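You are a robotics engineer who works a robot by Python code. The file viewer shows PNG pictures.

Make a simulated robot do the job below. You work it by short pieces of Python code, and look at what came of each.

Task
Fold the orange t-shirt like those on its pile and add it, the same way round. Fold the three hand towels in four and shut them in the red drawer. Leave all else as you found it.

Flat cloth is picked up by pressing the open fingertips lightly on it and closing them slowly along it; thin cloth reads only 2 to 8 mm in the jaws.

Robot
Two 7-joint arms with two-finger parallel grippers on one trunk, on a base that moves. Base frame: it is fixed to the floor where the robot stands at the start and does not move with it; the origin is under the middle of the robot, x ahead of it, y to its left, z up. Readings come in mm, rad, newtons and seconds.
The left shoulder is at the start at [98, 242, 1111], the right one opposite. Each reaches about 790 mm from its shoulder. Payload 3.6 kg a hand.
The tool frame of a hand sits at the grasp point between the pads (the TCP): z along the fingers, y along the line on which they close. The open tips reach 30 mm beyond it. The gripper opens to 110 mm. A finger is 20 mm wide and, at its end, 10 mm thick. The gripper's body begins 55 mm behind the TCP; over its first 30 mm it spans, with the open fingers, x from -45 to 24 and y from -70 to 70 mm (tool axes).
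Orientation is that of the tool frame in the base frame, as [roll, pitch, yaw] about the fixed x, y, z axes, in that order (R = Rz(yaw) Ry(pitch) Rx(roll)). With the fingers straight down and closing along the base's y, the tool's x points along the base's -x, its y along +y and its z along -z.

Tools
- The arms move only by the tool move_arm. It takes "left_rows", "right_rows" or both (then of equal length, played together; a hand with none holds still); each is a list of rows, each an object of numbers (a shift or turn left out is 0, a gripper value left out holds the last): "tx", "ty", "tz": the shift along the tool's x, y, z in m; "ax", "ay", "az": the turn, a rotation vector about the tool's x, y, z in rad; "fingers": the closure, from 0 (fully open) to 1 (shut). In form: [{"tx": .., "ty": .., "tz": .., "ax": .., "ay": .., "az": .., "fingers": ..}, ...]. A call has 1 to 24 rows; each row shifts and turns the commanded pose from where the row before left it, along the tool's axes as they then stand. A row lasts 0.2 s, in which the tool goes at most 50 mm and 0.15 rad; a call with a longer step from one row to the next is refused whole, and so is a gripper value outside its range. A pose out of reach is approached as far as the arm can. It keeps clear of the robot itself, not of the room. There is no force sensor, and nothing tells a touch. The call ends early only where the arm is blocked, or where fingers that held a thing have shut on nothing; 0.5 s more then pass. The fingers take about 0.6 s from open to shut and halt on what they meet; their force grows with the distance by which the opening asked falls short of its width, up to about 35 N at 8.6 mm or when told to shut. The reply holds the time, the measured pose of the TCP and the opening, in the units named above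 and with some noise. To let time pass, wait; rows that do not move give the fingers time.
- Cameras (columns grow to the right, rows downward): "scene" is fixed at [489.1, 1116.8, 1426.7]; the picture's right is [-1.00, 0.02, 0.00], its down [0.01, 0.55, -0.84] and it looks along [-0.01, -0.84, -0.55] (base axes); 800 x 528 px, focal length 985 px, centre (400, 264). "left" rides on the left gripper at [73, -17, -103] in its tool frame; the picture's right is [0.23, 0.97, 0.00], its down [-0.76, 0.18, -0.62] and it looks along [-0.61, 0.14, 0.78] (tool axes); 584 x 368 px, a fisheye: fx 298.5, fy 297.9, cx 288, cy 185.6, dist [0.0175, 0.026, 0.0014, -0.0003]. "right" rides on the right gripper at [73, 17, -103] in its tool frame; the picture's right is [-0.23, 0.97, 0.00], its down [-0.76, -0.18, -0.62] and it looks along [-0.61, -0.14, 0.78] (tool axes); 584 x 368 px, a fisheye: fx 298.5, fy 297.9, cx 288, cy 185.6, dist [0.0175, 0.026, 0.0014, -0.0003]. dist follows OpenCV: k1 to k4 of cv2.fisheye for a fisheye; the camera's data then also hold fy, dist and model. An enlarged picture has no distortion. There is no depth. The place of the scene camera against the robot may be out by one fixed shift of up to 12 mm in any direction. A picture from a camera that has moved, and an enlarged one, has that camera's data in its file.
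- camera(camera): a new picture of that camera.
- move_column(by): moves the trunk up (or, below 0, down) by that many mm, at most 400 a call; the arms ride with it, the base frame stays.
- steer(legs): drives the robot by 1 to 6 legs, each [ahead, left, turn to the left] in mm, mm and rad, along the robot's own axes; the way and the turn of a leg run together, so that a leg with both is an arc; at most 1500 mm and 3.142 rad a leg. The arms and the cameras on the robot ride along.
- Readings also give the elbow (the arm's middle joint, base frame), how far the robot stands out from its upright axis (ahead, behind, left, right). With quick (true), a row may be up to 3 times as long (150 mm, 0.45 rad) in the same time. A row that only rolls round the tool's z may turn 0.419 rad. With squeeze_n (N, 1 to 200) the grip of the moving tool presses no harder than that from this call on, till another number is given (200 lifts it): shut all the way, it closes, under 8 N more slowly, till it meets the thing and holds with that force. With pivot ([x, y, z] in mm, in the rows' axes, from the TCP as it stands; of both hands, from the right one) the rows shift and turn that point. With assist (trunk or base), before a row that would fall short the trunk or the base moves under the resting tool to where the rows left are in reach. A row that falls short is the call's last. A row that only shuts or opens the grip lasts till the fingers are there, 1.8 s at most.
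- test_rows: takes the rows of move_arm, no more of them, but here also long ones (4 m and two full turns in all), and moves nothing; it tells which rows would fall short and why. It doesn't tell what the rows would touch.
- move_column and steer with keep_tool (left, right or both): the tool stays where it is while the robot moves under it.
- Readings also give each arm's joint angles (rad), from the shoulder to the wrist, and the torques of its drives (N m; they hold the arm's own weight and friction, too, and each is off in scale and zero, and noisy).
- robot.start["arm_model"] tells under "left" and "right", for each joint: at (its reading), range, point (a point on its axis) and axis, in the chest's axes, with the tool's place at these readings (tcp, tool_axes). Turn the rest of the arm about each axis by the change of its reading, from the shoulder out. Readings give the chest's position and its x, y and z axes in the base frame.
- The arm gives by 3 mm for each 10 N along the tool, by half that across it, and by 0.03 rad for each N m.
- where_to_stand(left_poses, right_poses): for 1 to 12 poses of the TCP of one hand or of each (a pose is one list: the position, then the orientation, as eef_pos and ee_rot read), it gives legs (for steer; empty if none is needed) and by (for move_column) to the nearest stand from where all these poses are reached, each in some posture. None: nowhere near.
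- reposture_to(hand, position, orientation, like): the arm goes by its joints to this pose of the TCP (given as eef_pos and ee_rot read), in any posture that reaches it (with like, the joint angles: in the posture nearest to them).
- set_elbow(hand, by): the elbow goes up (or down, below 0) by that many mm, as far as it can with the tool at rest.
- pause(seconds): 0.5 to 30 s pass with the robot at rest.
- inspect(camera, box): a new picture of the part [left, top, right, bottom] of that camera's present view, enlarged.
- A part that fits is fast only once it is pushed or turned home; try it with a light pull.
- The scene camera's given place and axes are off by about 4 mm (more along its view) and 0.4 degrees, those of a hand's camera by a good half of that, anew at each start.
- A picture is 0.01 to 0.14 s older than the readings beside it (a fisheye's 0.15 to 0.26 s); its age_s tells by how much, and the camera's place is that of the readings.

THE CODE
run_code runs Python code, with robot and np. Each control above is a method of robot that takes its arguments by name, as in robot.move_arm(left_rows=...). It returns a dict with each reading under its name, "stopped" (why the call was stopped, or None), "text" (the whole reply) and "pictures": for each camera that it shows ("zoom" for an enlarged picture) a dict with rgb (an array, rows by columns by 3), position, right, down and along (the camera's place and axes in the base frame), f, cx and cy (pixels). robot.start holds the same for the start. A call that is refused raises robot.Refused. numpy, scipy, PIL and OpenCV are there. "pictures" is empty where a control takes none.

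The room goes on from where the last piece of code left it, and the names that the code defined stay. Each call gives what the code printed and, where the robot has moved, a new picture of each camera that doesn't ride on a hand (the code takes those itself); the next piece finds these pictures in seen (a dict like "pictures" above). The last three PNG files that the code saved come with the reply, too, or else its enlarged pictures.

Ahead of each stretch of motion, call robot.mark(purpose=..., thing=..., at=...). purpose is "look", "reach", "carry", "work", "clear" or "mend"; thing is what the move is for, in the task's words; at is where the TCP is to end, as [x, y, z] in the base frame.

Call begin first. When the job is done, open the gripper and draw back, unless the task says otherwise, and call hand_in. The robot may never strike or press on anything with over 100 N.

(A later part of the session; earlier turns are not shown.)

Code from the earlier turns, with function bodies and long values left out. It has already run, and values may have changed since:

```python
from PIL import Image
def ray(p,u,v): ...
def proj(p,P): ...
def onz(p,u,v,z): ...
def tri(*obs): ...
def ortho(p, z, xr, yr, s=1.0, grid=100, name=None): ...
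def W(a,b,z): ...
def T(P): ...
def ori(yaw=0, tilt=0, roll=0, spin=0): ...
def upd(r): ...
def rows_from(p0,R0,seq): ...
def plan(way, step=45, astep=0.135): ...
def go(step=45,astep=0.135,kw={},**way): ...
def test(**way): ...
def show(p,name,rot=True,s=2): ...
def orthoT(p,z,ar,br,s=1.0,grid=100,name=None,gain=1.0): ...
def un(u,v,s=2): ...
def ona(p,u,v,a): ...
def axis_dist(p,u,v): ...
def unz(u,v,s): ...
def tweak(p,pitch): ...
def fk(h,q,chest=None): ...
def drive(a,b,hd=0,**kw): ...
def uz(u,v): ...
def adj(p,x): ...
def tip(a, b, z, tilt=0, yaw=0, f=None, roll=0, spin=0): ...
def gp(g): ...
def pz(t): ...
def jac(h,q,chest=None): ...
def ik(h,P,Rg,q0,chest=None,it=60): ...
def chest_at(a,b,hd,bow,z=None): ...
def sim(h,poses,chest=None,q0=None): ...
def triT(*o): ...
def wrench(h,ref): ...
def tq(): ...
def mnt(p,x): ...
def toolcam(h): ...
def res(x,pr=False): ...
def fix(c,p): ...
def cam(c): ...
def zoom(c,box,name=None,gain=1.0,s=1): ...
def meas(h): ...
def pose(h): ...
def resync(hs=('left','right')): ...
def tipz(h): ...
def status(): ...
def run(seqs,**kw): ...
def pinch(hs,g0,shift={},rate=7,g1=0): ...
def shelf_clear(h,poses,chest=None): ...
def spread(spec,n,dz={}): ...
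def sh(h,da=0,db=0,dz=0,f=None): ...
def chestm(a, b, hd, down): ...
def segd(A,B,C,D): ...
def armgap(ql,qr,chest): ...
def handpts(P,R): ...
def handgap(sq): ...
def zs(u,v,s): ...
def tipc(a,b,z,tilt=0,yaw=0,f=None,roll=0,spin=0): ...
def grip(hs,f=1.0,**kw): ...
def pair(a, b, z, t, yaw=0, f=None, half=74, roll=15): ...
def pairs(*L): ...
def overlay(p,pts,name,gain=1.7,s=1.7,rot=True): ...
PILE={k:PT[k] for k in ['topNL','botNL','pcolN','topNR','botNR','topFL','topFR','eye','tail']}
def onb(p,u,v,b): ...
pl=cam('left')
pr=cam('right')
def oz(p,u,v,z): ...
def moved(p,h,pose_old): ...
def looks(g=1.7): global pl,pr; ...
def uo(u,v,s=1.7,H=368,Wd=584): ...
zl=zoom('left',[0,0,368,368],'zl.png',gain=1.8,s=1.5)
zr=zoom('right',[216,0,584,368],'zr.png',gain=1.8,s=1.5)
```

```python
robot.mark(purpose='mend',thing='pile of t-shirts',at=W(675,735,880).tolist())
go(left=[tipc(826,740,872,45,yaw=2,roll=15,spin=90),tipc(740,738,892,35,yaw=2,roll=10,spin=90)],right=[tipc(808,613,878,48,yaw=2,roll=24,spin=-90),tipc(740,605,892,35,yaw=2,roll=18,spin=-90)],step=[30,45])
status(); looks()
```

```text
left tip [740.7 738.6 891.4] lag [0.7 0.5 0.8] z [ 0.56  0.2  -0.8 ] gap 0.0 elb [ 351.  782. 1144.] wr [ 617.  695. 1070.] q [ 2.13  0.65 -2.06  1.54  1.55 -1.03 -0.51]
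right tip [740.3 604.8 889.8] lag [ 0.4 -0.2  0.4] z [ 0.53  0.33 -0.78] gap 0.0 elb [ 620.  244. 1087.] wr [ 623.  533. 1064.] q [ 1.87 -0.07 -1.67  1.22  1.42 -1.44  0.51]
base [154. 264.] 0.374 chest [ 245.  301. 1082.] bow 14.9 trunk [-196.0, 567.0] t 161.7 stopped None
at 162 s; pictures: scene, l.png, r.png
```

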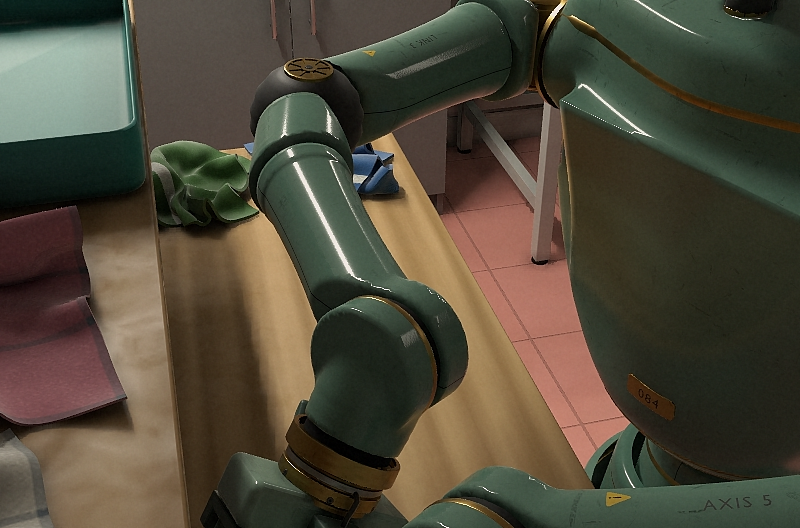

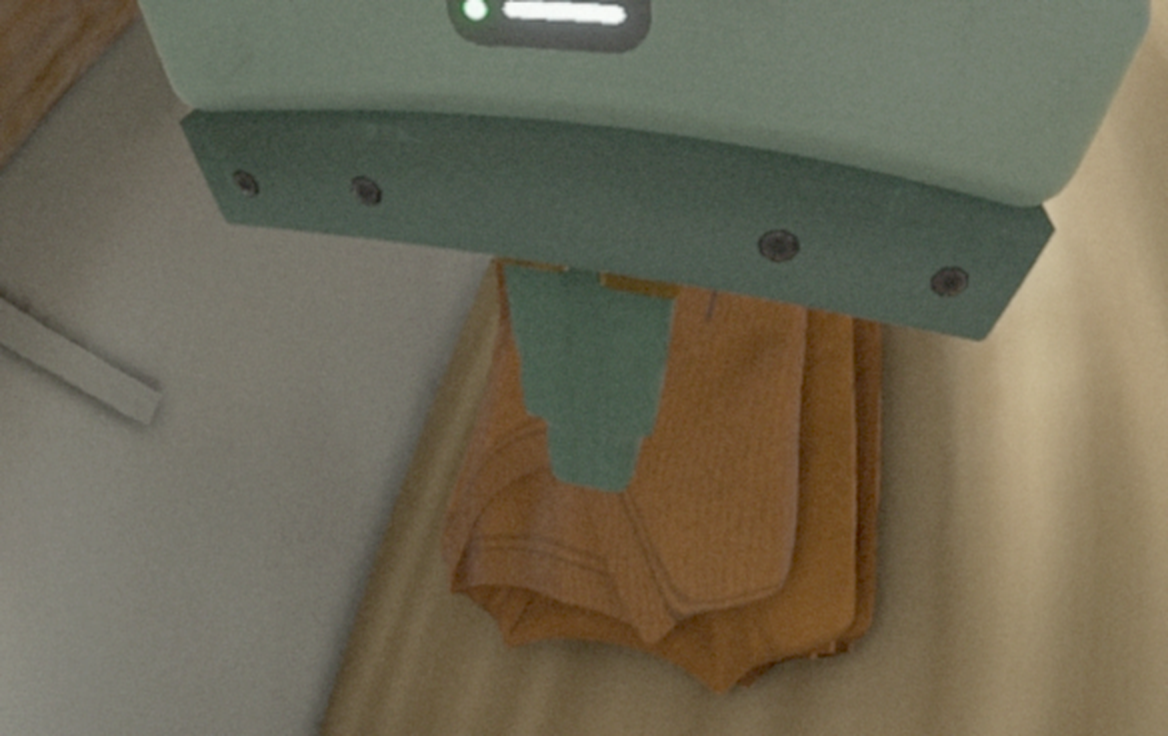

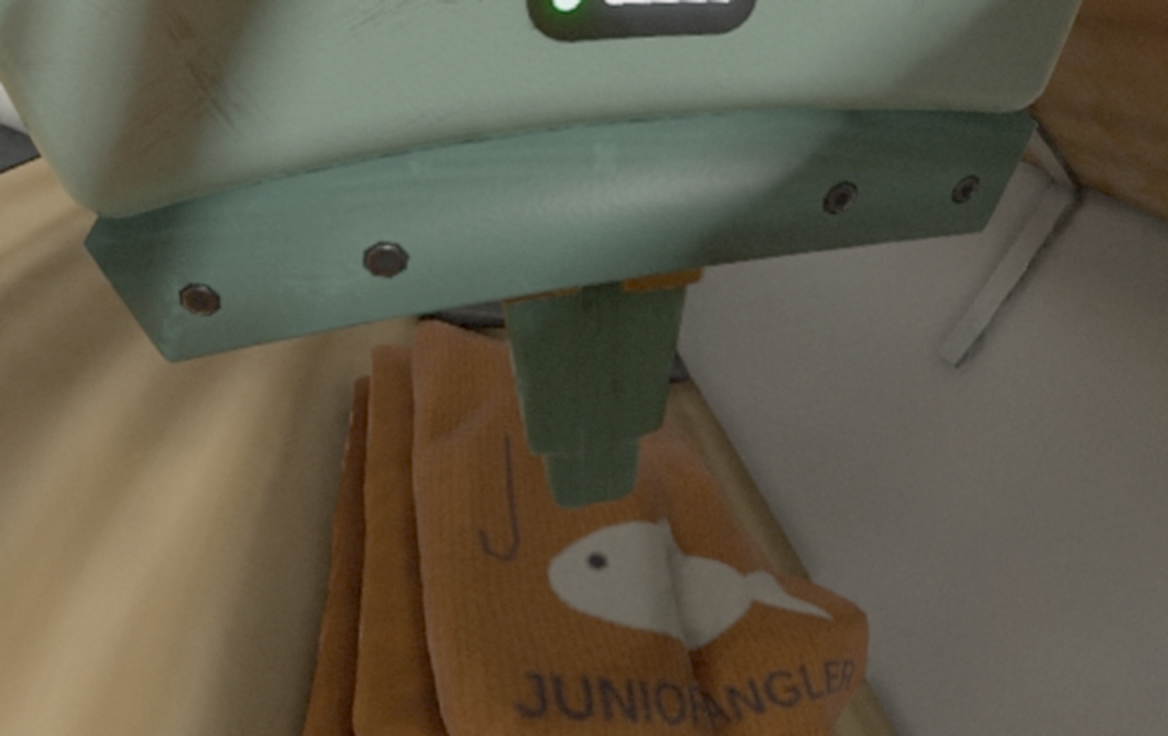

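```python
print('hook top',triT((pl,*un(708,320)),(pr,*un(508,437))))
print('shirt NL',triT((pl,*un(785,590)),(pr,*un(417,324))))
print('pile topNL',triT((pl,*un(853,625)),(pr,*un(375,348))))
print('pile botNL',triT((pl,*un(868,640)),(pr,*un(357,380))))
a=orthoT(pl,822,(660,960),(600,840),s=2.0,grid=50,gain=1.8); b=orthoT(pr,830,(660,960),(540,780),s=2.0,grid=50,gain=1.8)
Image.fromarray(np.hstack([a,b])).save('o.png')
zl=zoom('left',[120,0,380,260],'zl.png',gain=1.8,s=1.5)
zr=zoom('right',[140,0,440,300],'zr.png',gain=1.8,s=1.5)
```

```text
hook top (array([744. , 669.5, 850.8]), [1.0, 1.0])
shirt NL (array([708.1, 759.5, 835.2]), [1.0, 1.0])
pile topNL (array([693.3, 765.2, 810.2]), [0.4, 0.4])
pile botNL (array([692.1, 767.4, 786.7]), [1.5, 1.5])
at 162 s; pictures: o.png, zl.png, zr.png
```

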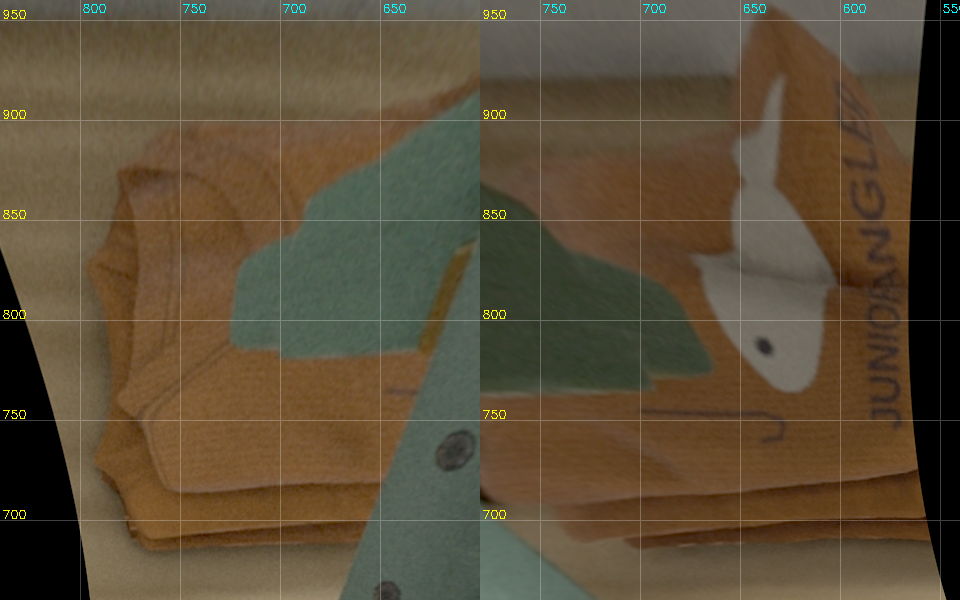

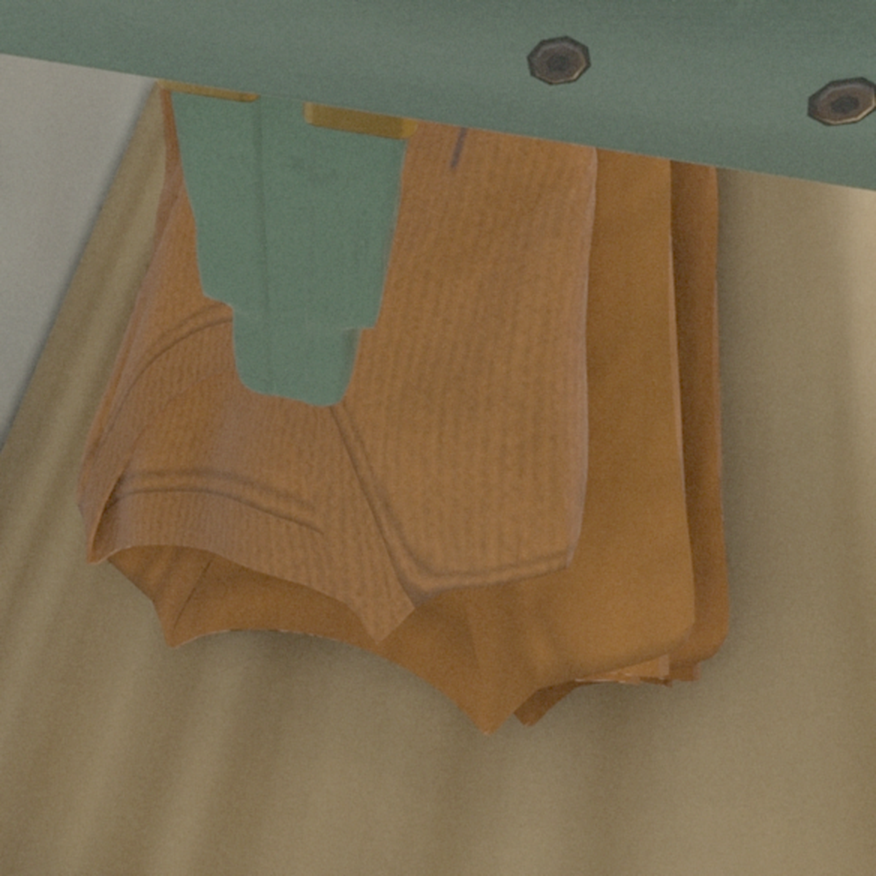

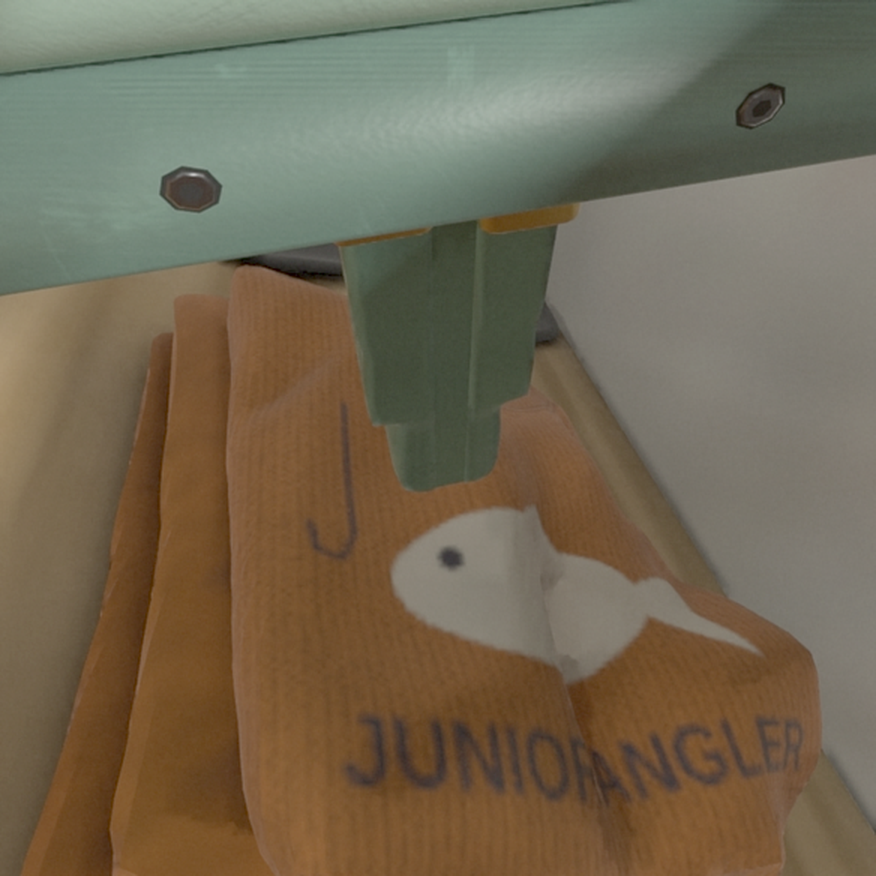

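```python
kl=dict(yaw=2,roll=8,spin=90); kr=dict(yaw=2,roll=16,spin=-90)
L=[tipc(672,735,868,26,**kl),tipc(668,733,797,20,**kl),tipc(722,739,797,20,**kl)]
Rr=[tipc(676,603,866,26,**kr),tipc(672,601,792,20,**kr),tipc(727,607,792,20,**kr)]
r=test(left=L,right=Rr); sq=plan(dict(left=L,right=Rr))
print(shelf_clear('left',sq['left']),shelf_clear('right',sq['right']),handgap(sq))
if 'every row' in r['text']:
    robot.mark(purpose='mend',thing='pile of t-shirts',at=W(722,739,797).tolist())
    go(left=L,right=Rr,step=[45,36,12])
    status(); looks()
    overlay(pl,PILE,'ol.png'); overlay(pr,PILE,'or.png')
```

```text
every row is in reach
(141, 0) (134, 0) [53, 54, 54, 55, 55, 55]
left tip [721.9 739.6 796.7] lag [-0.1  0.6  1. ] z [ 0.33  0.15 -0.93] gap 0.0 elb [ 383.  764. 1101.] wr [ 648.  706. 1003.] q [ 1.96  0.54 -2.06  1.31  1.79 -1.1  -0.74]
right tip [726.5 606.8 791.8] lag [-0.5 -0.2  2.4] z [ 0.32  0.29 -0.9 ] gap 0.0 elb [ 604.  261. 1028.] wr [656. 543. 994.] q [ 1.67 -0.14 -1.62  0.96  1.52 -1.36  0.3 ]
base [154. 264.] 0.374 chest [ 244.  300. 1082.] bow 14.9 trunk [-196.0, 567.0] t 164.7 stopped None
at 165 s; pictures: scene, r.png, ol.png, or.png
```

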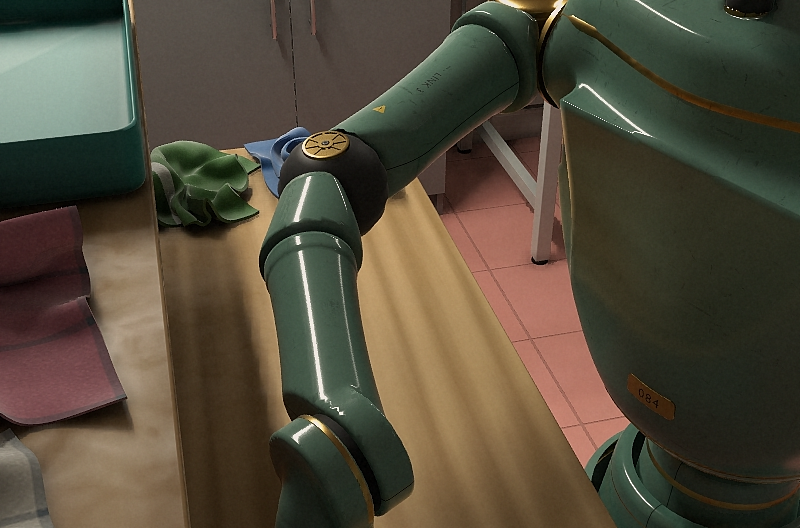

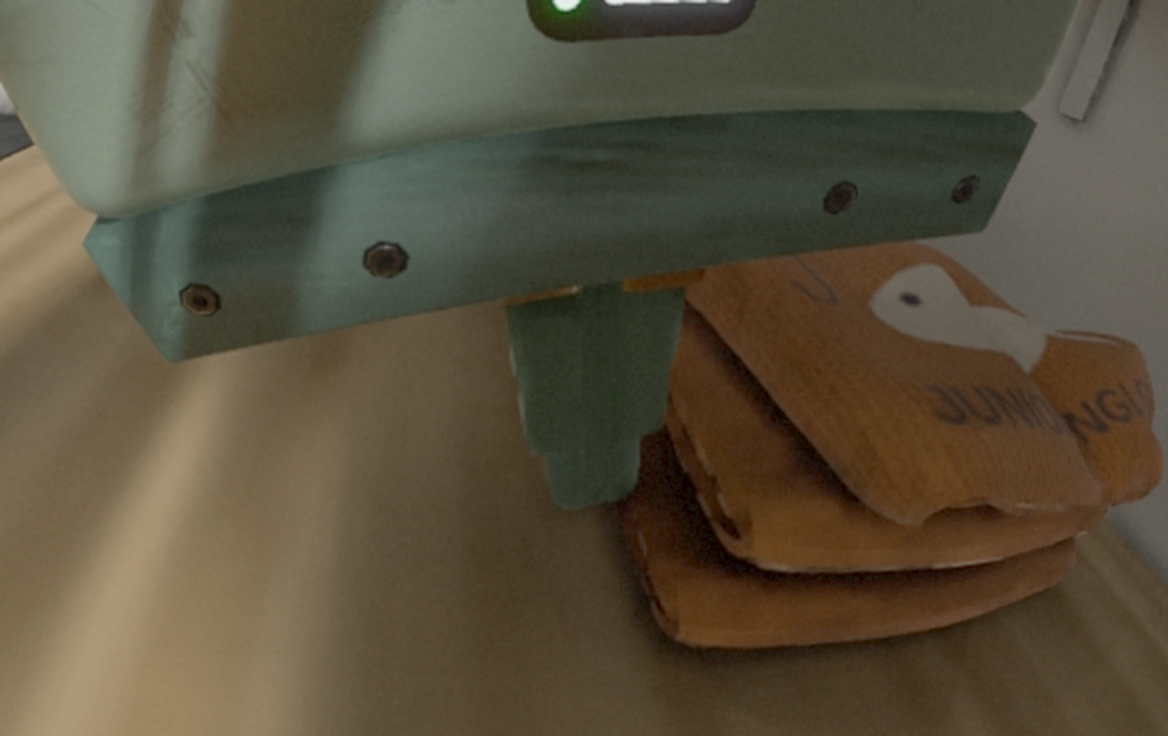

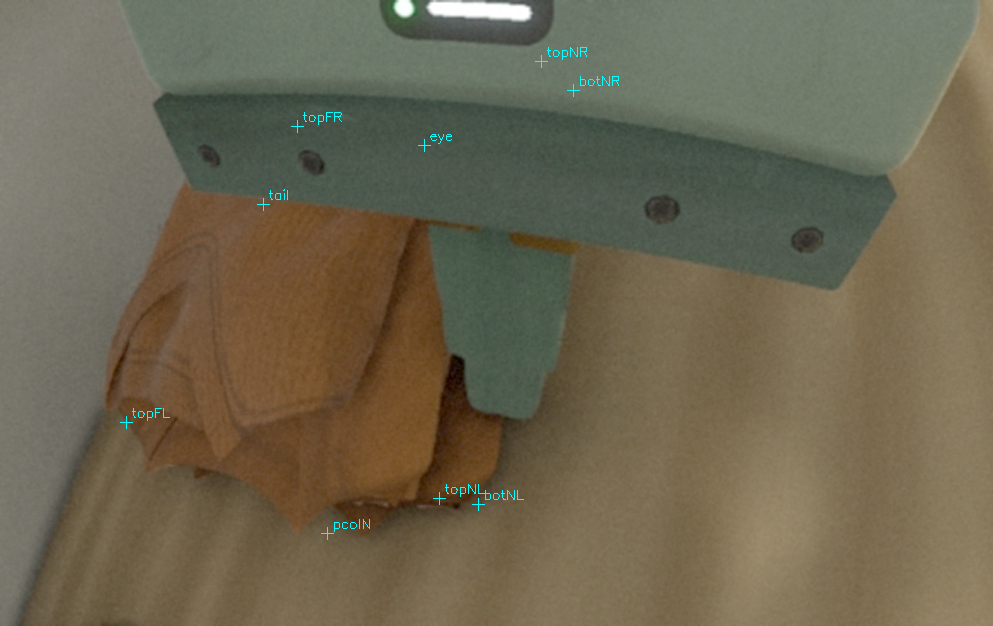

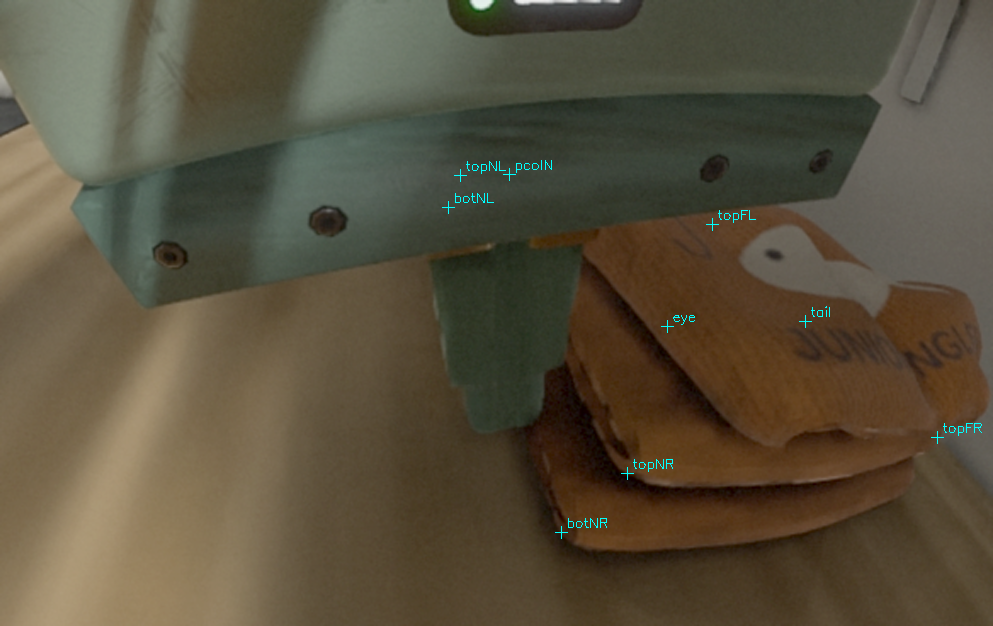

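```python
zr_old=zr
zr=zoom('right',[0,70,280,350],'zr.png',gain=2.0,s=1.5)
zl=zoom('left',[300,30,560,290],'zl.png',gain=2.0,s=1.5)
```

```text
at 165 s; pictures: zr.png, zl.png
```

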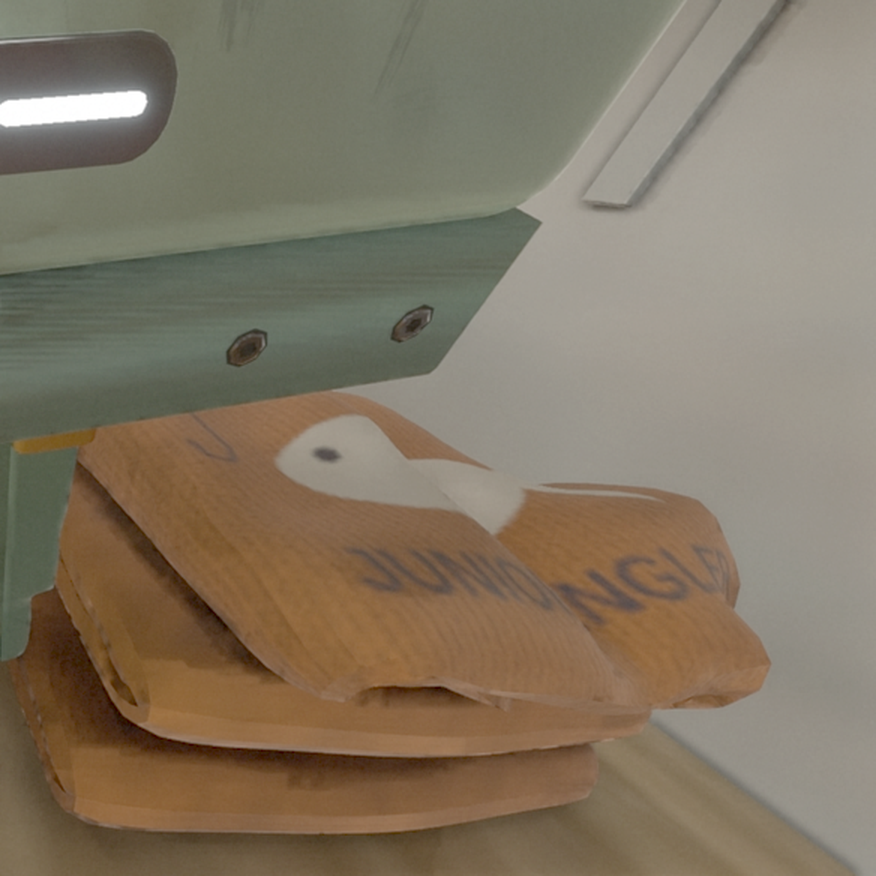

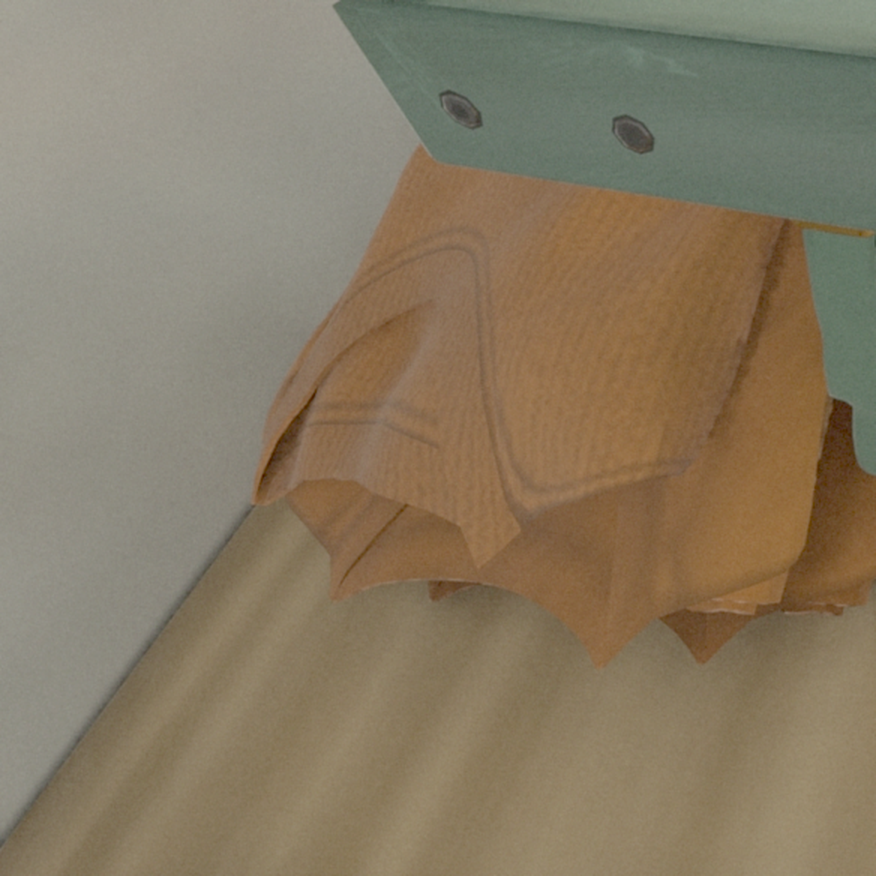

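```python
print('pile topNR',oz(zr,*unz(135,720,1.5),807.5),'topFR',oz(zr,*unz(648,722,1.5),806),'topNL',oz(zl,*unz(785,590,1.5),805))
zo=dict(zr_old); zo['position']=np.array(zr_old['position'])+W(46,5,0)
for n,a,b in [('eye',(450,558),(326,454)),('nose',(391,573),(276,462)),('tail',(757,652),(662,499)),('hook',(340,556),(230,459)),('J',(350,780),(362,584)),('R',(797,718),(718,552)),('G',(688,752),(643,580))]:
    print(n,triT((zo,*unz(*a,1.5)),(zr,*unz(*b,1.5))))
for z in (812,818,824,830): print(z,'NR',oz(zr,*unz(330,698,1.5),z),'FR',oz(zr,*unz(760,700,1.5),z),'FRm',oz(zr,*unz(650,706,1.5),z),'NL',oz(zl,*unz(697,465,1.5),z),'FL',oz(zl,*unz(256,500,1.5),z))
```

```text
pile topNR [748. 569. 808.] topFR [933. 576. 806.] topNL [740. 778. 805.]
eye (array([814.3, 623.1, 851.2]), [1.7, 1.7])
nose (array([797.3, 618.4, 847.3]), [2.9, 2.9])
tail (array([901.4, 599.8, 866.3]), [0.7, 0.7])
hook (array([785. , 621.5, 844.9]), [2.0, 2.0])
J (array([784.4, 570.6, 843.8]), [2.5, 2.5])
R (array([914.5, 587.5, 858.9]), [1.0, 1.0])
G (array([872.6, 577.8, 851.9]), [0.7, 0.7])
812 NR [800. 573. 812.] FR [1001.  582.  812.] FRm [927. 576. 812.] NL [770. 756. 812.] FL [950. 788. 812.]
818 NR [790. 568. 818.] FR [977. 576. 818.] FRm [908. 571. 818.] NL [764. 758. 818.] FL [935. 788. 818.]
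824 NR [781. 562. 824.] FR [952. 570. 824.] FRm [889. 565. 824.] NL [758. 760. 824.] FL [920. 788. 824.]
830 NR [772. 557. 830.] FR [927. 563. 830.] FRm [870. 559. 830.] NL [753. 762. 830.] FL [905. 789. 830.]
at 165 s; pictures: none, as the robot has not moved
```

```python
L=[tipc(708,737,835,22,yaw=2,roll=8,spin=90),tipc(730,715,895,30,yaw=2,roll=5,spin=90),tipc(860,622,895,44,yaw=2,roll=-4,spin=90),tipc(893,600,880,46,yaw=2,roll=-6,spin=90),tipc(893,600,840,46,yaw=2,roll=-6,spin=90)]
Rr=[tipc(708,598,830,20,yaw=2,roll=16,spin=-90),tipc(660,520,890,20,yaw=2,roll=12,spin=-75),tipc(620,380,905,20,yaw=2,roll=6,spin=-50),tipc(612,345,905,20,yaw=2,roll=4,spin=-43),tipc(605,300,905,20,yaw=2,roll=2,spin=-30)]
r=test(left=L,right=Rr); sq=plan(dict(left=L,right=Rr))
print(shelf_clear('left',sq['left']),shelf_clear('right',sq['right']),handgap(sq))
if 'every row' in r['text']:
    robot.mark(purpose='work',thing='orange t-shirt',at=W(893,600,840).tolist())
    go(left=L,right=Rr,step=[45,45,45,45,20])
    status(); looks()
```

```text
every row is in reach
(64, 0) (95, 0) [60, 72, 88, 106, 129, 156, 186, 219, 253, 267, 284]
left tip [894.2 600.5 841.8] lag [1.1 0.5 2.5] z [ 0.72 -0.08 -0.69] gap 0.0 elb [ 456.  666. 1051.] wr [735. 618. 994.] q [ 1.76  0.16 -1.79  0.8   1.64 -0.66 -1.01]
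right tip [604.8 299.5 902.3] lag [-0.1 -0.6  0.4] z [ 0.34  0.05 -0.94] gap 0.0 elb [ 639.   32. 1191.] wr [ 530.  288. 1112.] q [ 2.29  0.6  -1.88  2.39  1.98 -1.69  2.1 ]
base [154. 264.] 0.374 chest [ 244.  300. 1083.] bow 14.8 trunk [-196.0, 567.0] t 167.6 stopped None
at 168 s; pictures: scene, l.png, r.png
```

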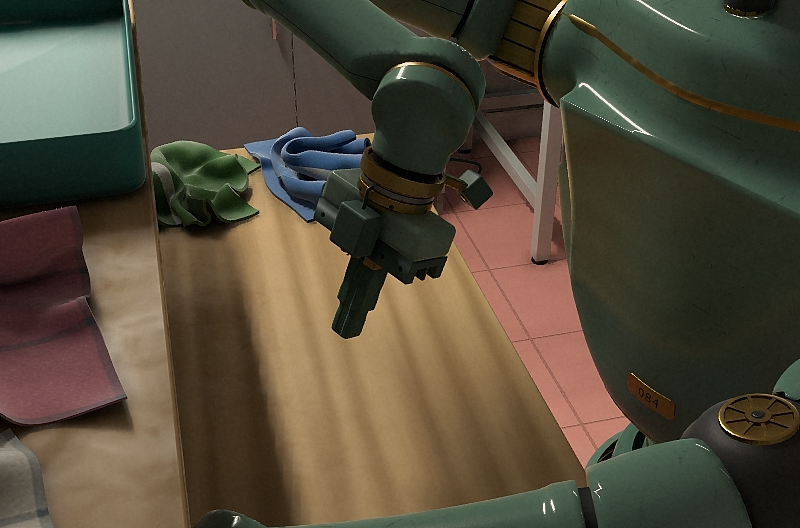

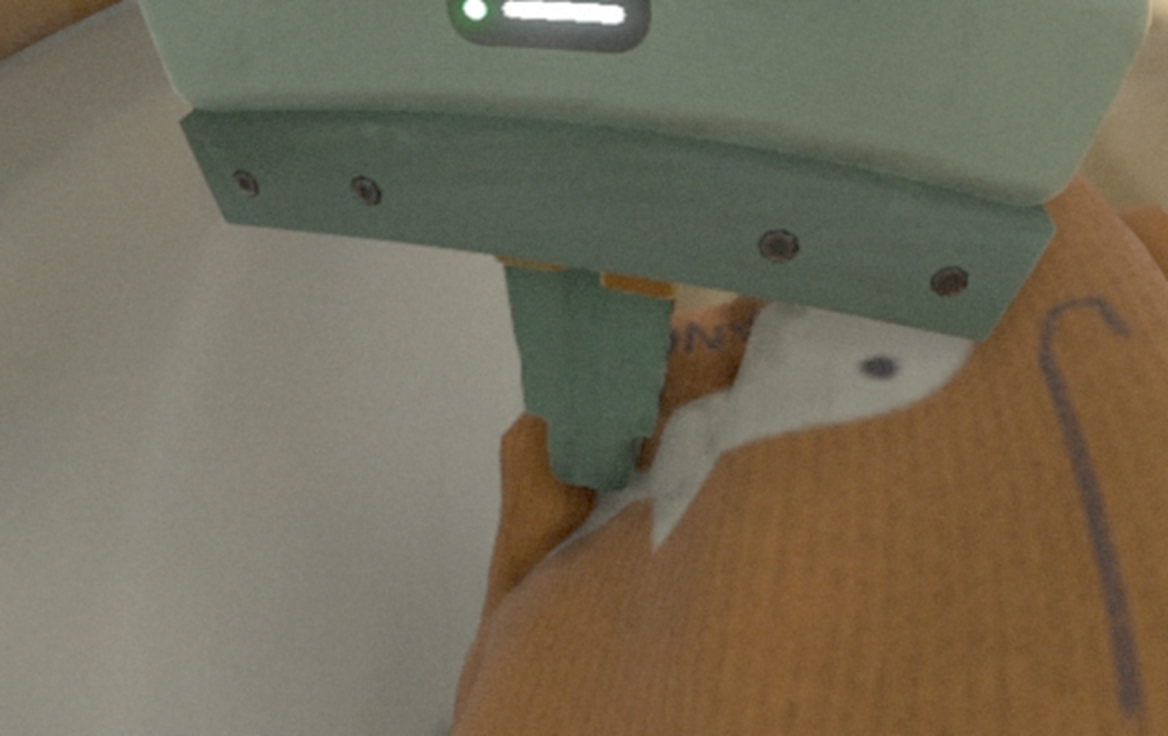

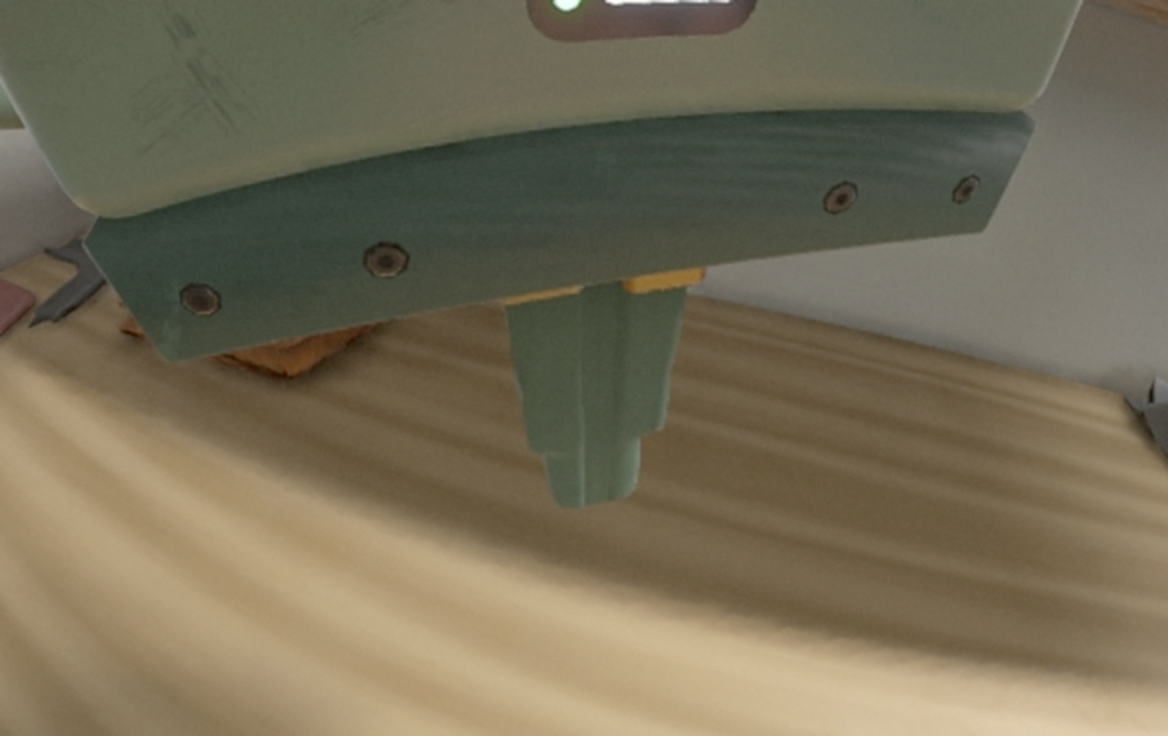

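```python
L=[tipc(886,602,872,49,yaw=2,roll=-6,spin=90),tipc(820,615,895,48,yaw=2,roll=-3,spin=80),tipc(690,640,920,35,yaw=8,roll=0,spin=30)]
r=test(left=L); sq=plan(dict(left=L))
print(shelf_clear('left',sq['left']))
if 'every row' in r['text']:
    robot.mark(purpose='clear',thing='orange t-shirt',at=W(690,640,920).tolist())
    go(left=L,step=[20,45,45])
    status(); looks()
    zl=zoom('left',[150,0,450,300],'zl.png',gain=2.0,s=1.5)
```

```text
every row is in reach
(90, 0)
left tip [690.6 640.3 914.9] lag [ 0.6  0.3 -0.2] z [ 0.57  0.08 -0.82] gap 0.0 elb [ 335.  790. 1153.] wr [ 565.  622. 1100.] q [ 2.17  0.7  -1.93  1.87  1.56 -1.19  0.88]
right tip [605.4 299.8 901.8] lag [ 0.5 -0.2 -0.1] z [ 0.34  0.05 -0.94] gap 0.0 elb [ 639.   32. 1190.] wr [ 530.  289. 1112.] q [ 2.29  0.6  -1.88  2.39  1.98 -1.69  2.1 ]
base [154. 264.] 0.374 chest [ 245.  301. 1082.] bow 14.9 trunk [-196.0, 567.0] t 170.5 stopped None
at 170 s; pictures: scene, l.png, r.png, zl.png
```

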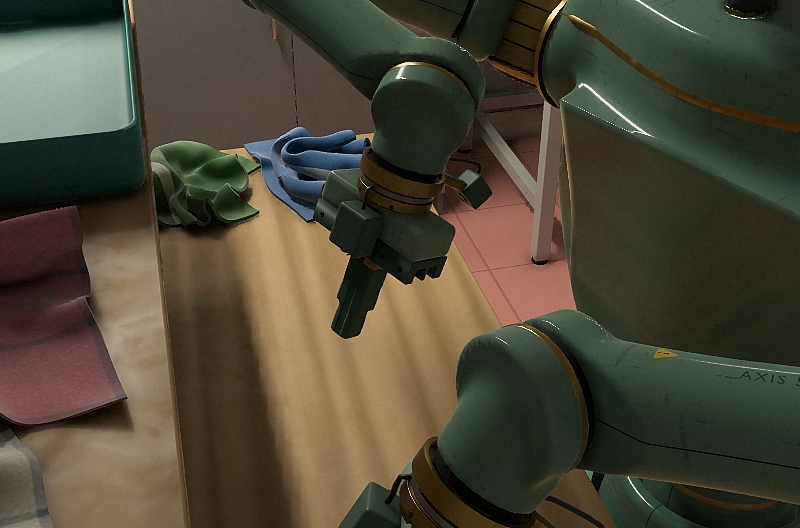

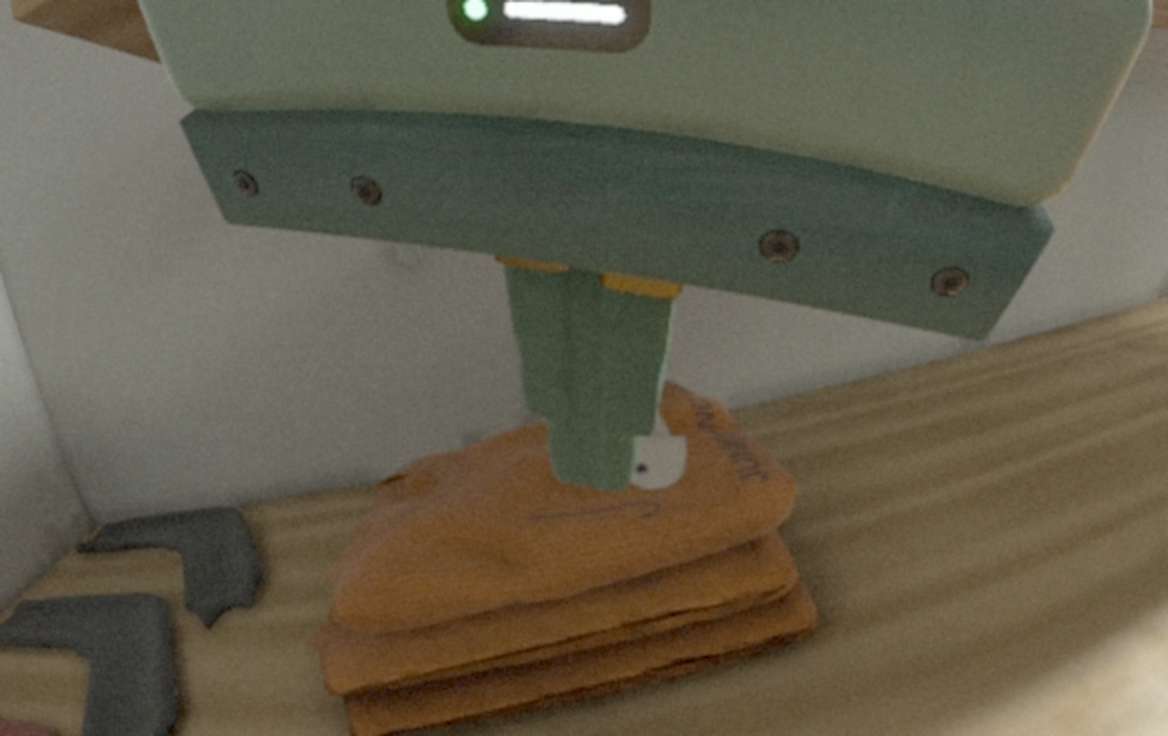

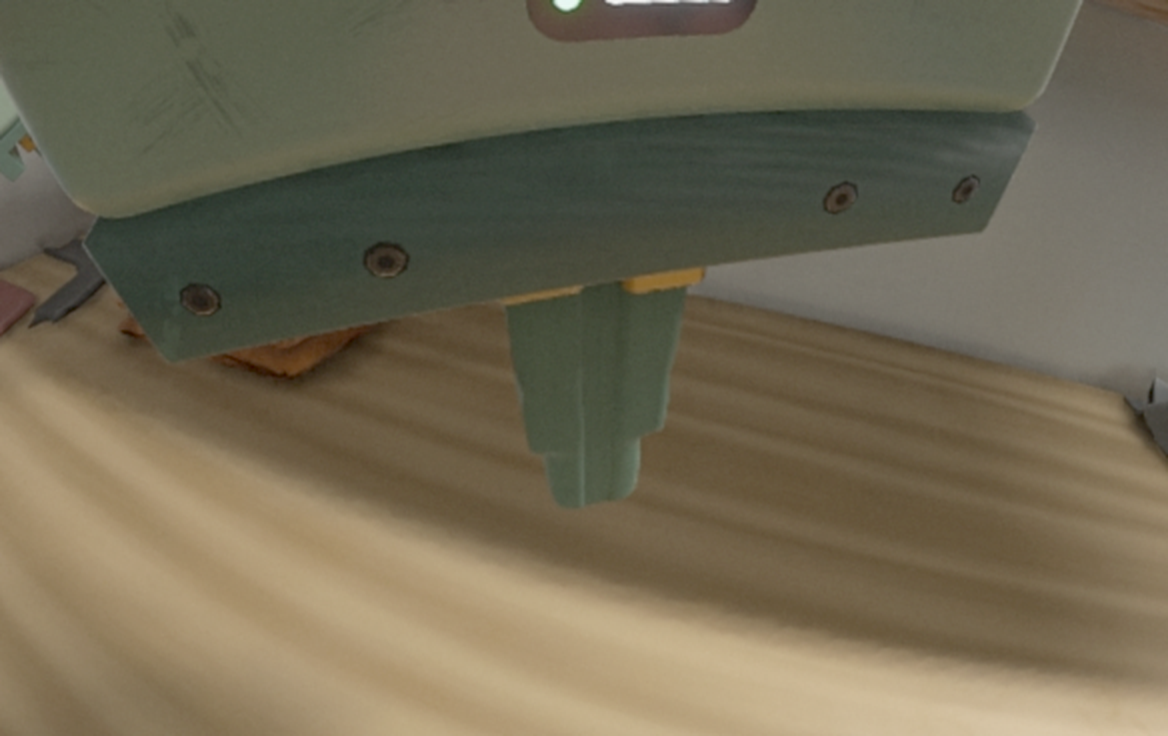

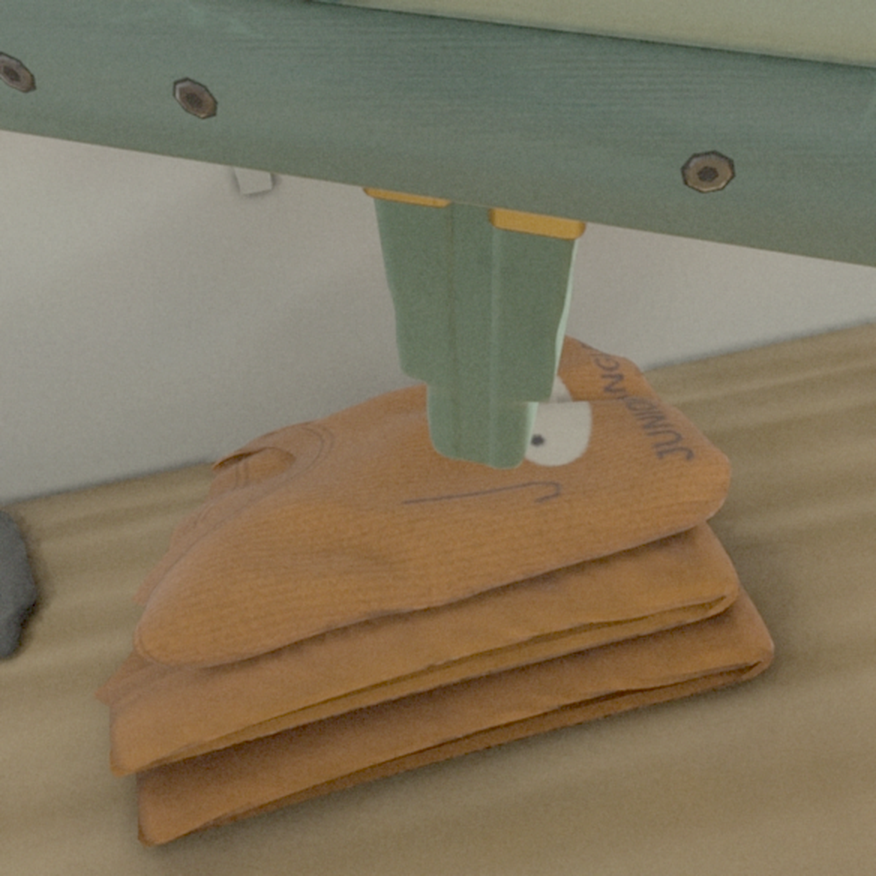

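```python
ps=cam('scene')
print('leg foot',oz(ps,541,263,0),'leg2',oz(ps,465,152,0),'cab foot',oz(ps,440,212,0))
print(robot.start['text'][:1500])
z1=zoom('scene',[140,100,420,250],'z1.png',gain=1.3,s=1.5); print(z1['rgb'].shape)
Image.fromarray(robot.start['pictures']['scene']['rgb']).save('s0.png')
```

```text
leg foot [ -175. -1023.     0.] leg2 [ -176. -1680.     0.] cab foot [    7. -1341.     0.]
time_s: 0.0
left_eef_pos: [319.3, 346.5, 1019.6]
left_ee_rot: [3.142, -0.005, 3.141]
left_finger_gap: 110.0
left_joint angles: [1.189, 1.506, -0.522, 2.431, 2.822, -2.417, 1.881]
left_joint torques: [6.08, 5.01, 5.53, -2.07, -0.02, 0.06, 0.02]
left_elbow: [141.0, 551.9, 1111.9]
right_eef_pos: [345.8, 42.8, 1007.8]
right_ee_rot: [-3.133, -0.002, 3.14]
right_finger_gap: 110.0
right_joint angles: [2.251, 0.084, -1.672, 1.939, 2.478, -1.635, 2.279]
right_joint torques: [12.31, 3.77, 5.24, -0.35, 0.27, 0.15, 0.03]
right_elbow: [381.0, -238.8, 1247.2]
trunk travel left (down, up): [-228.0, 535.0]
robot x, y, heading: [0.9, -3.1, 0.002]
stands out: [450.0, 270.0, 620.0, 300.0]
chest position: [79.5, 0.3, 1115.1]
chest axes: [[0.9756, 0.0, -0.2197], [0.0, 1.0, -0.0002], [0.2197, 0.0002, 0.9756]]
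(528, 800, 3)
at 170 s; pictures: z1.png, s0.png
```

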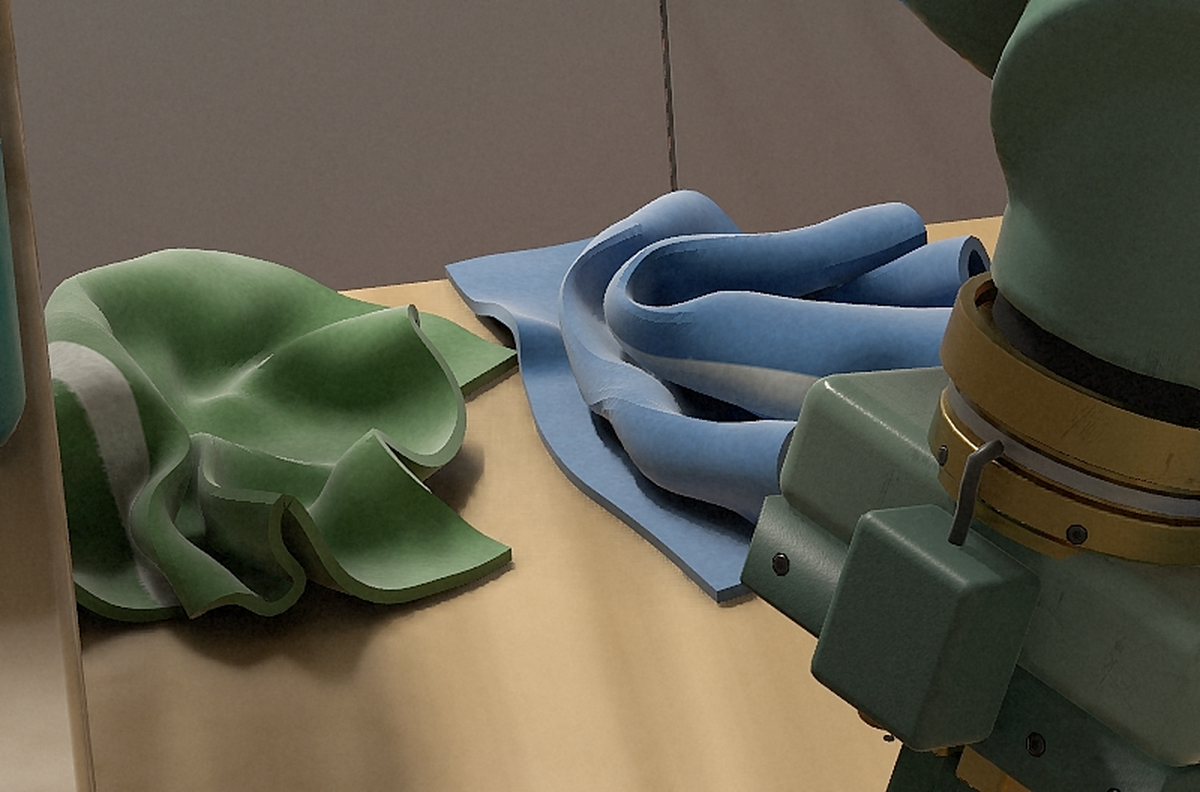

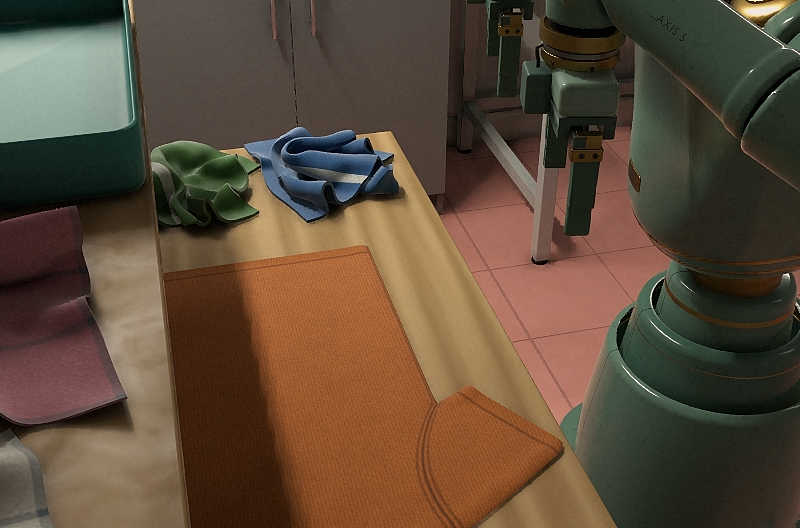

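```python
robot.mark(purpose='reach',thing='blue hand towel',at=W(563,-191,902).tolist())
r=drive(120,-60,0); resync(); status(); looks(1.4)
```

```text
left tip [757.5 103.9 914.9] lag [0. 0. 0.] z [ 0.56 -0.13 -0.82] gap 0.0 elb [ 479.  372. 1153.] wr [ 634.  132. 1100.] q [ 2.17  0.7  -1.93  1.87  1.56 -1.19  0.88]
right tip [ 555.  -182.7  901.8] lag [0. 0. 0.] z [ 0.33 -0.08 -0.94] gap 0.0 elb [ 489. -444. 1190.] wr [ 481. -166. 1112.] q [ 2.29  0.6  -1.88  2.39  1.98 -1.69  2.1 ]
base [124. -53.] 0.006 chest [ 219.  -52. 1083.] bow 14.9 trunk [-196.0, 567.0] t 173.1 stopped None
at 173 s; pictures: scene, l.png, r.png
```

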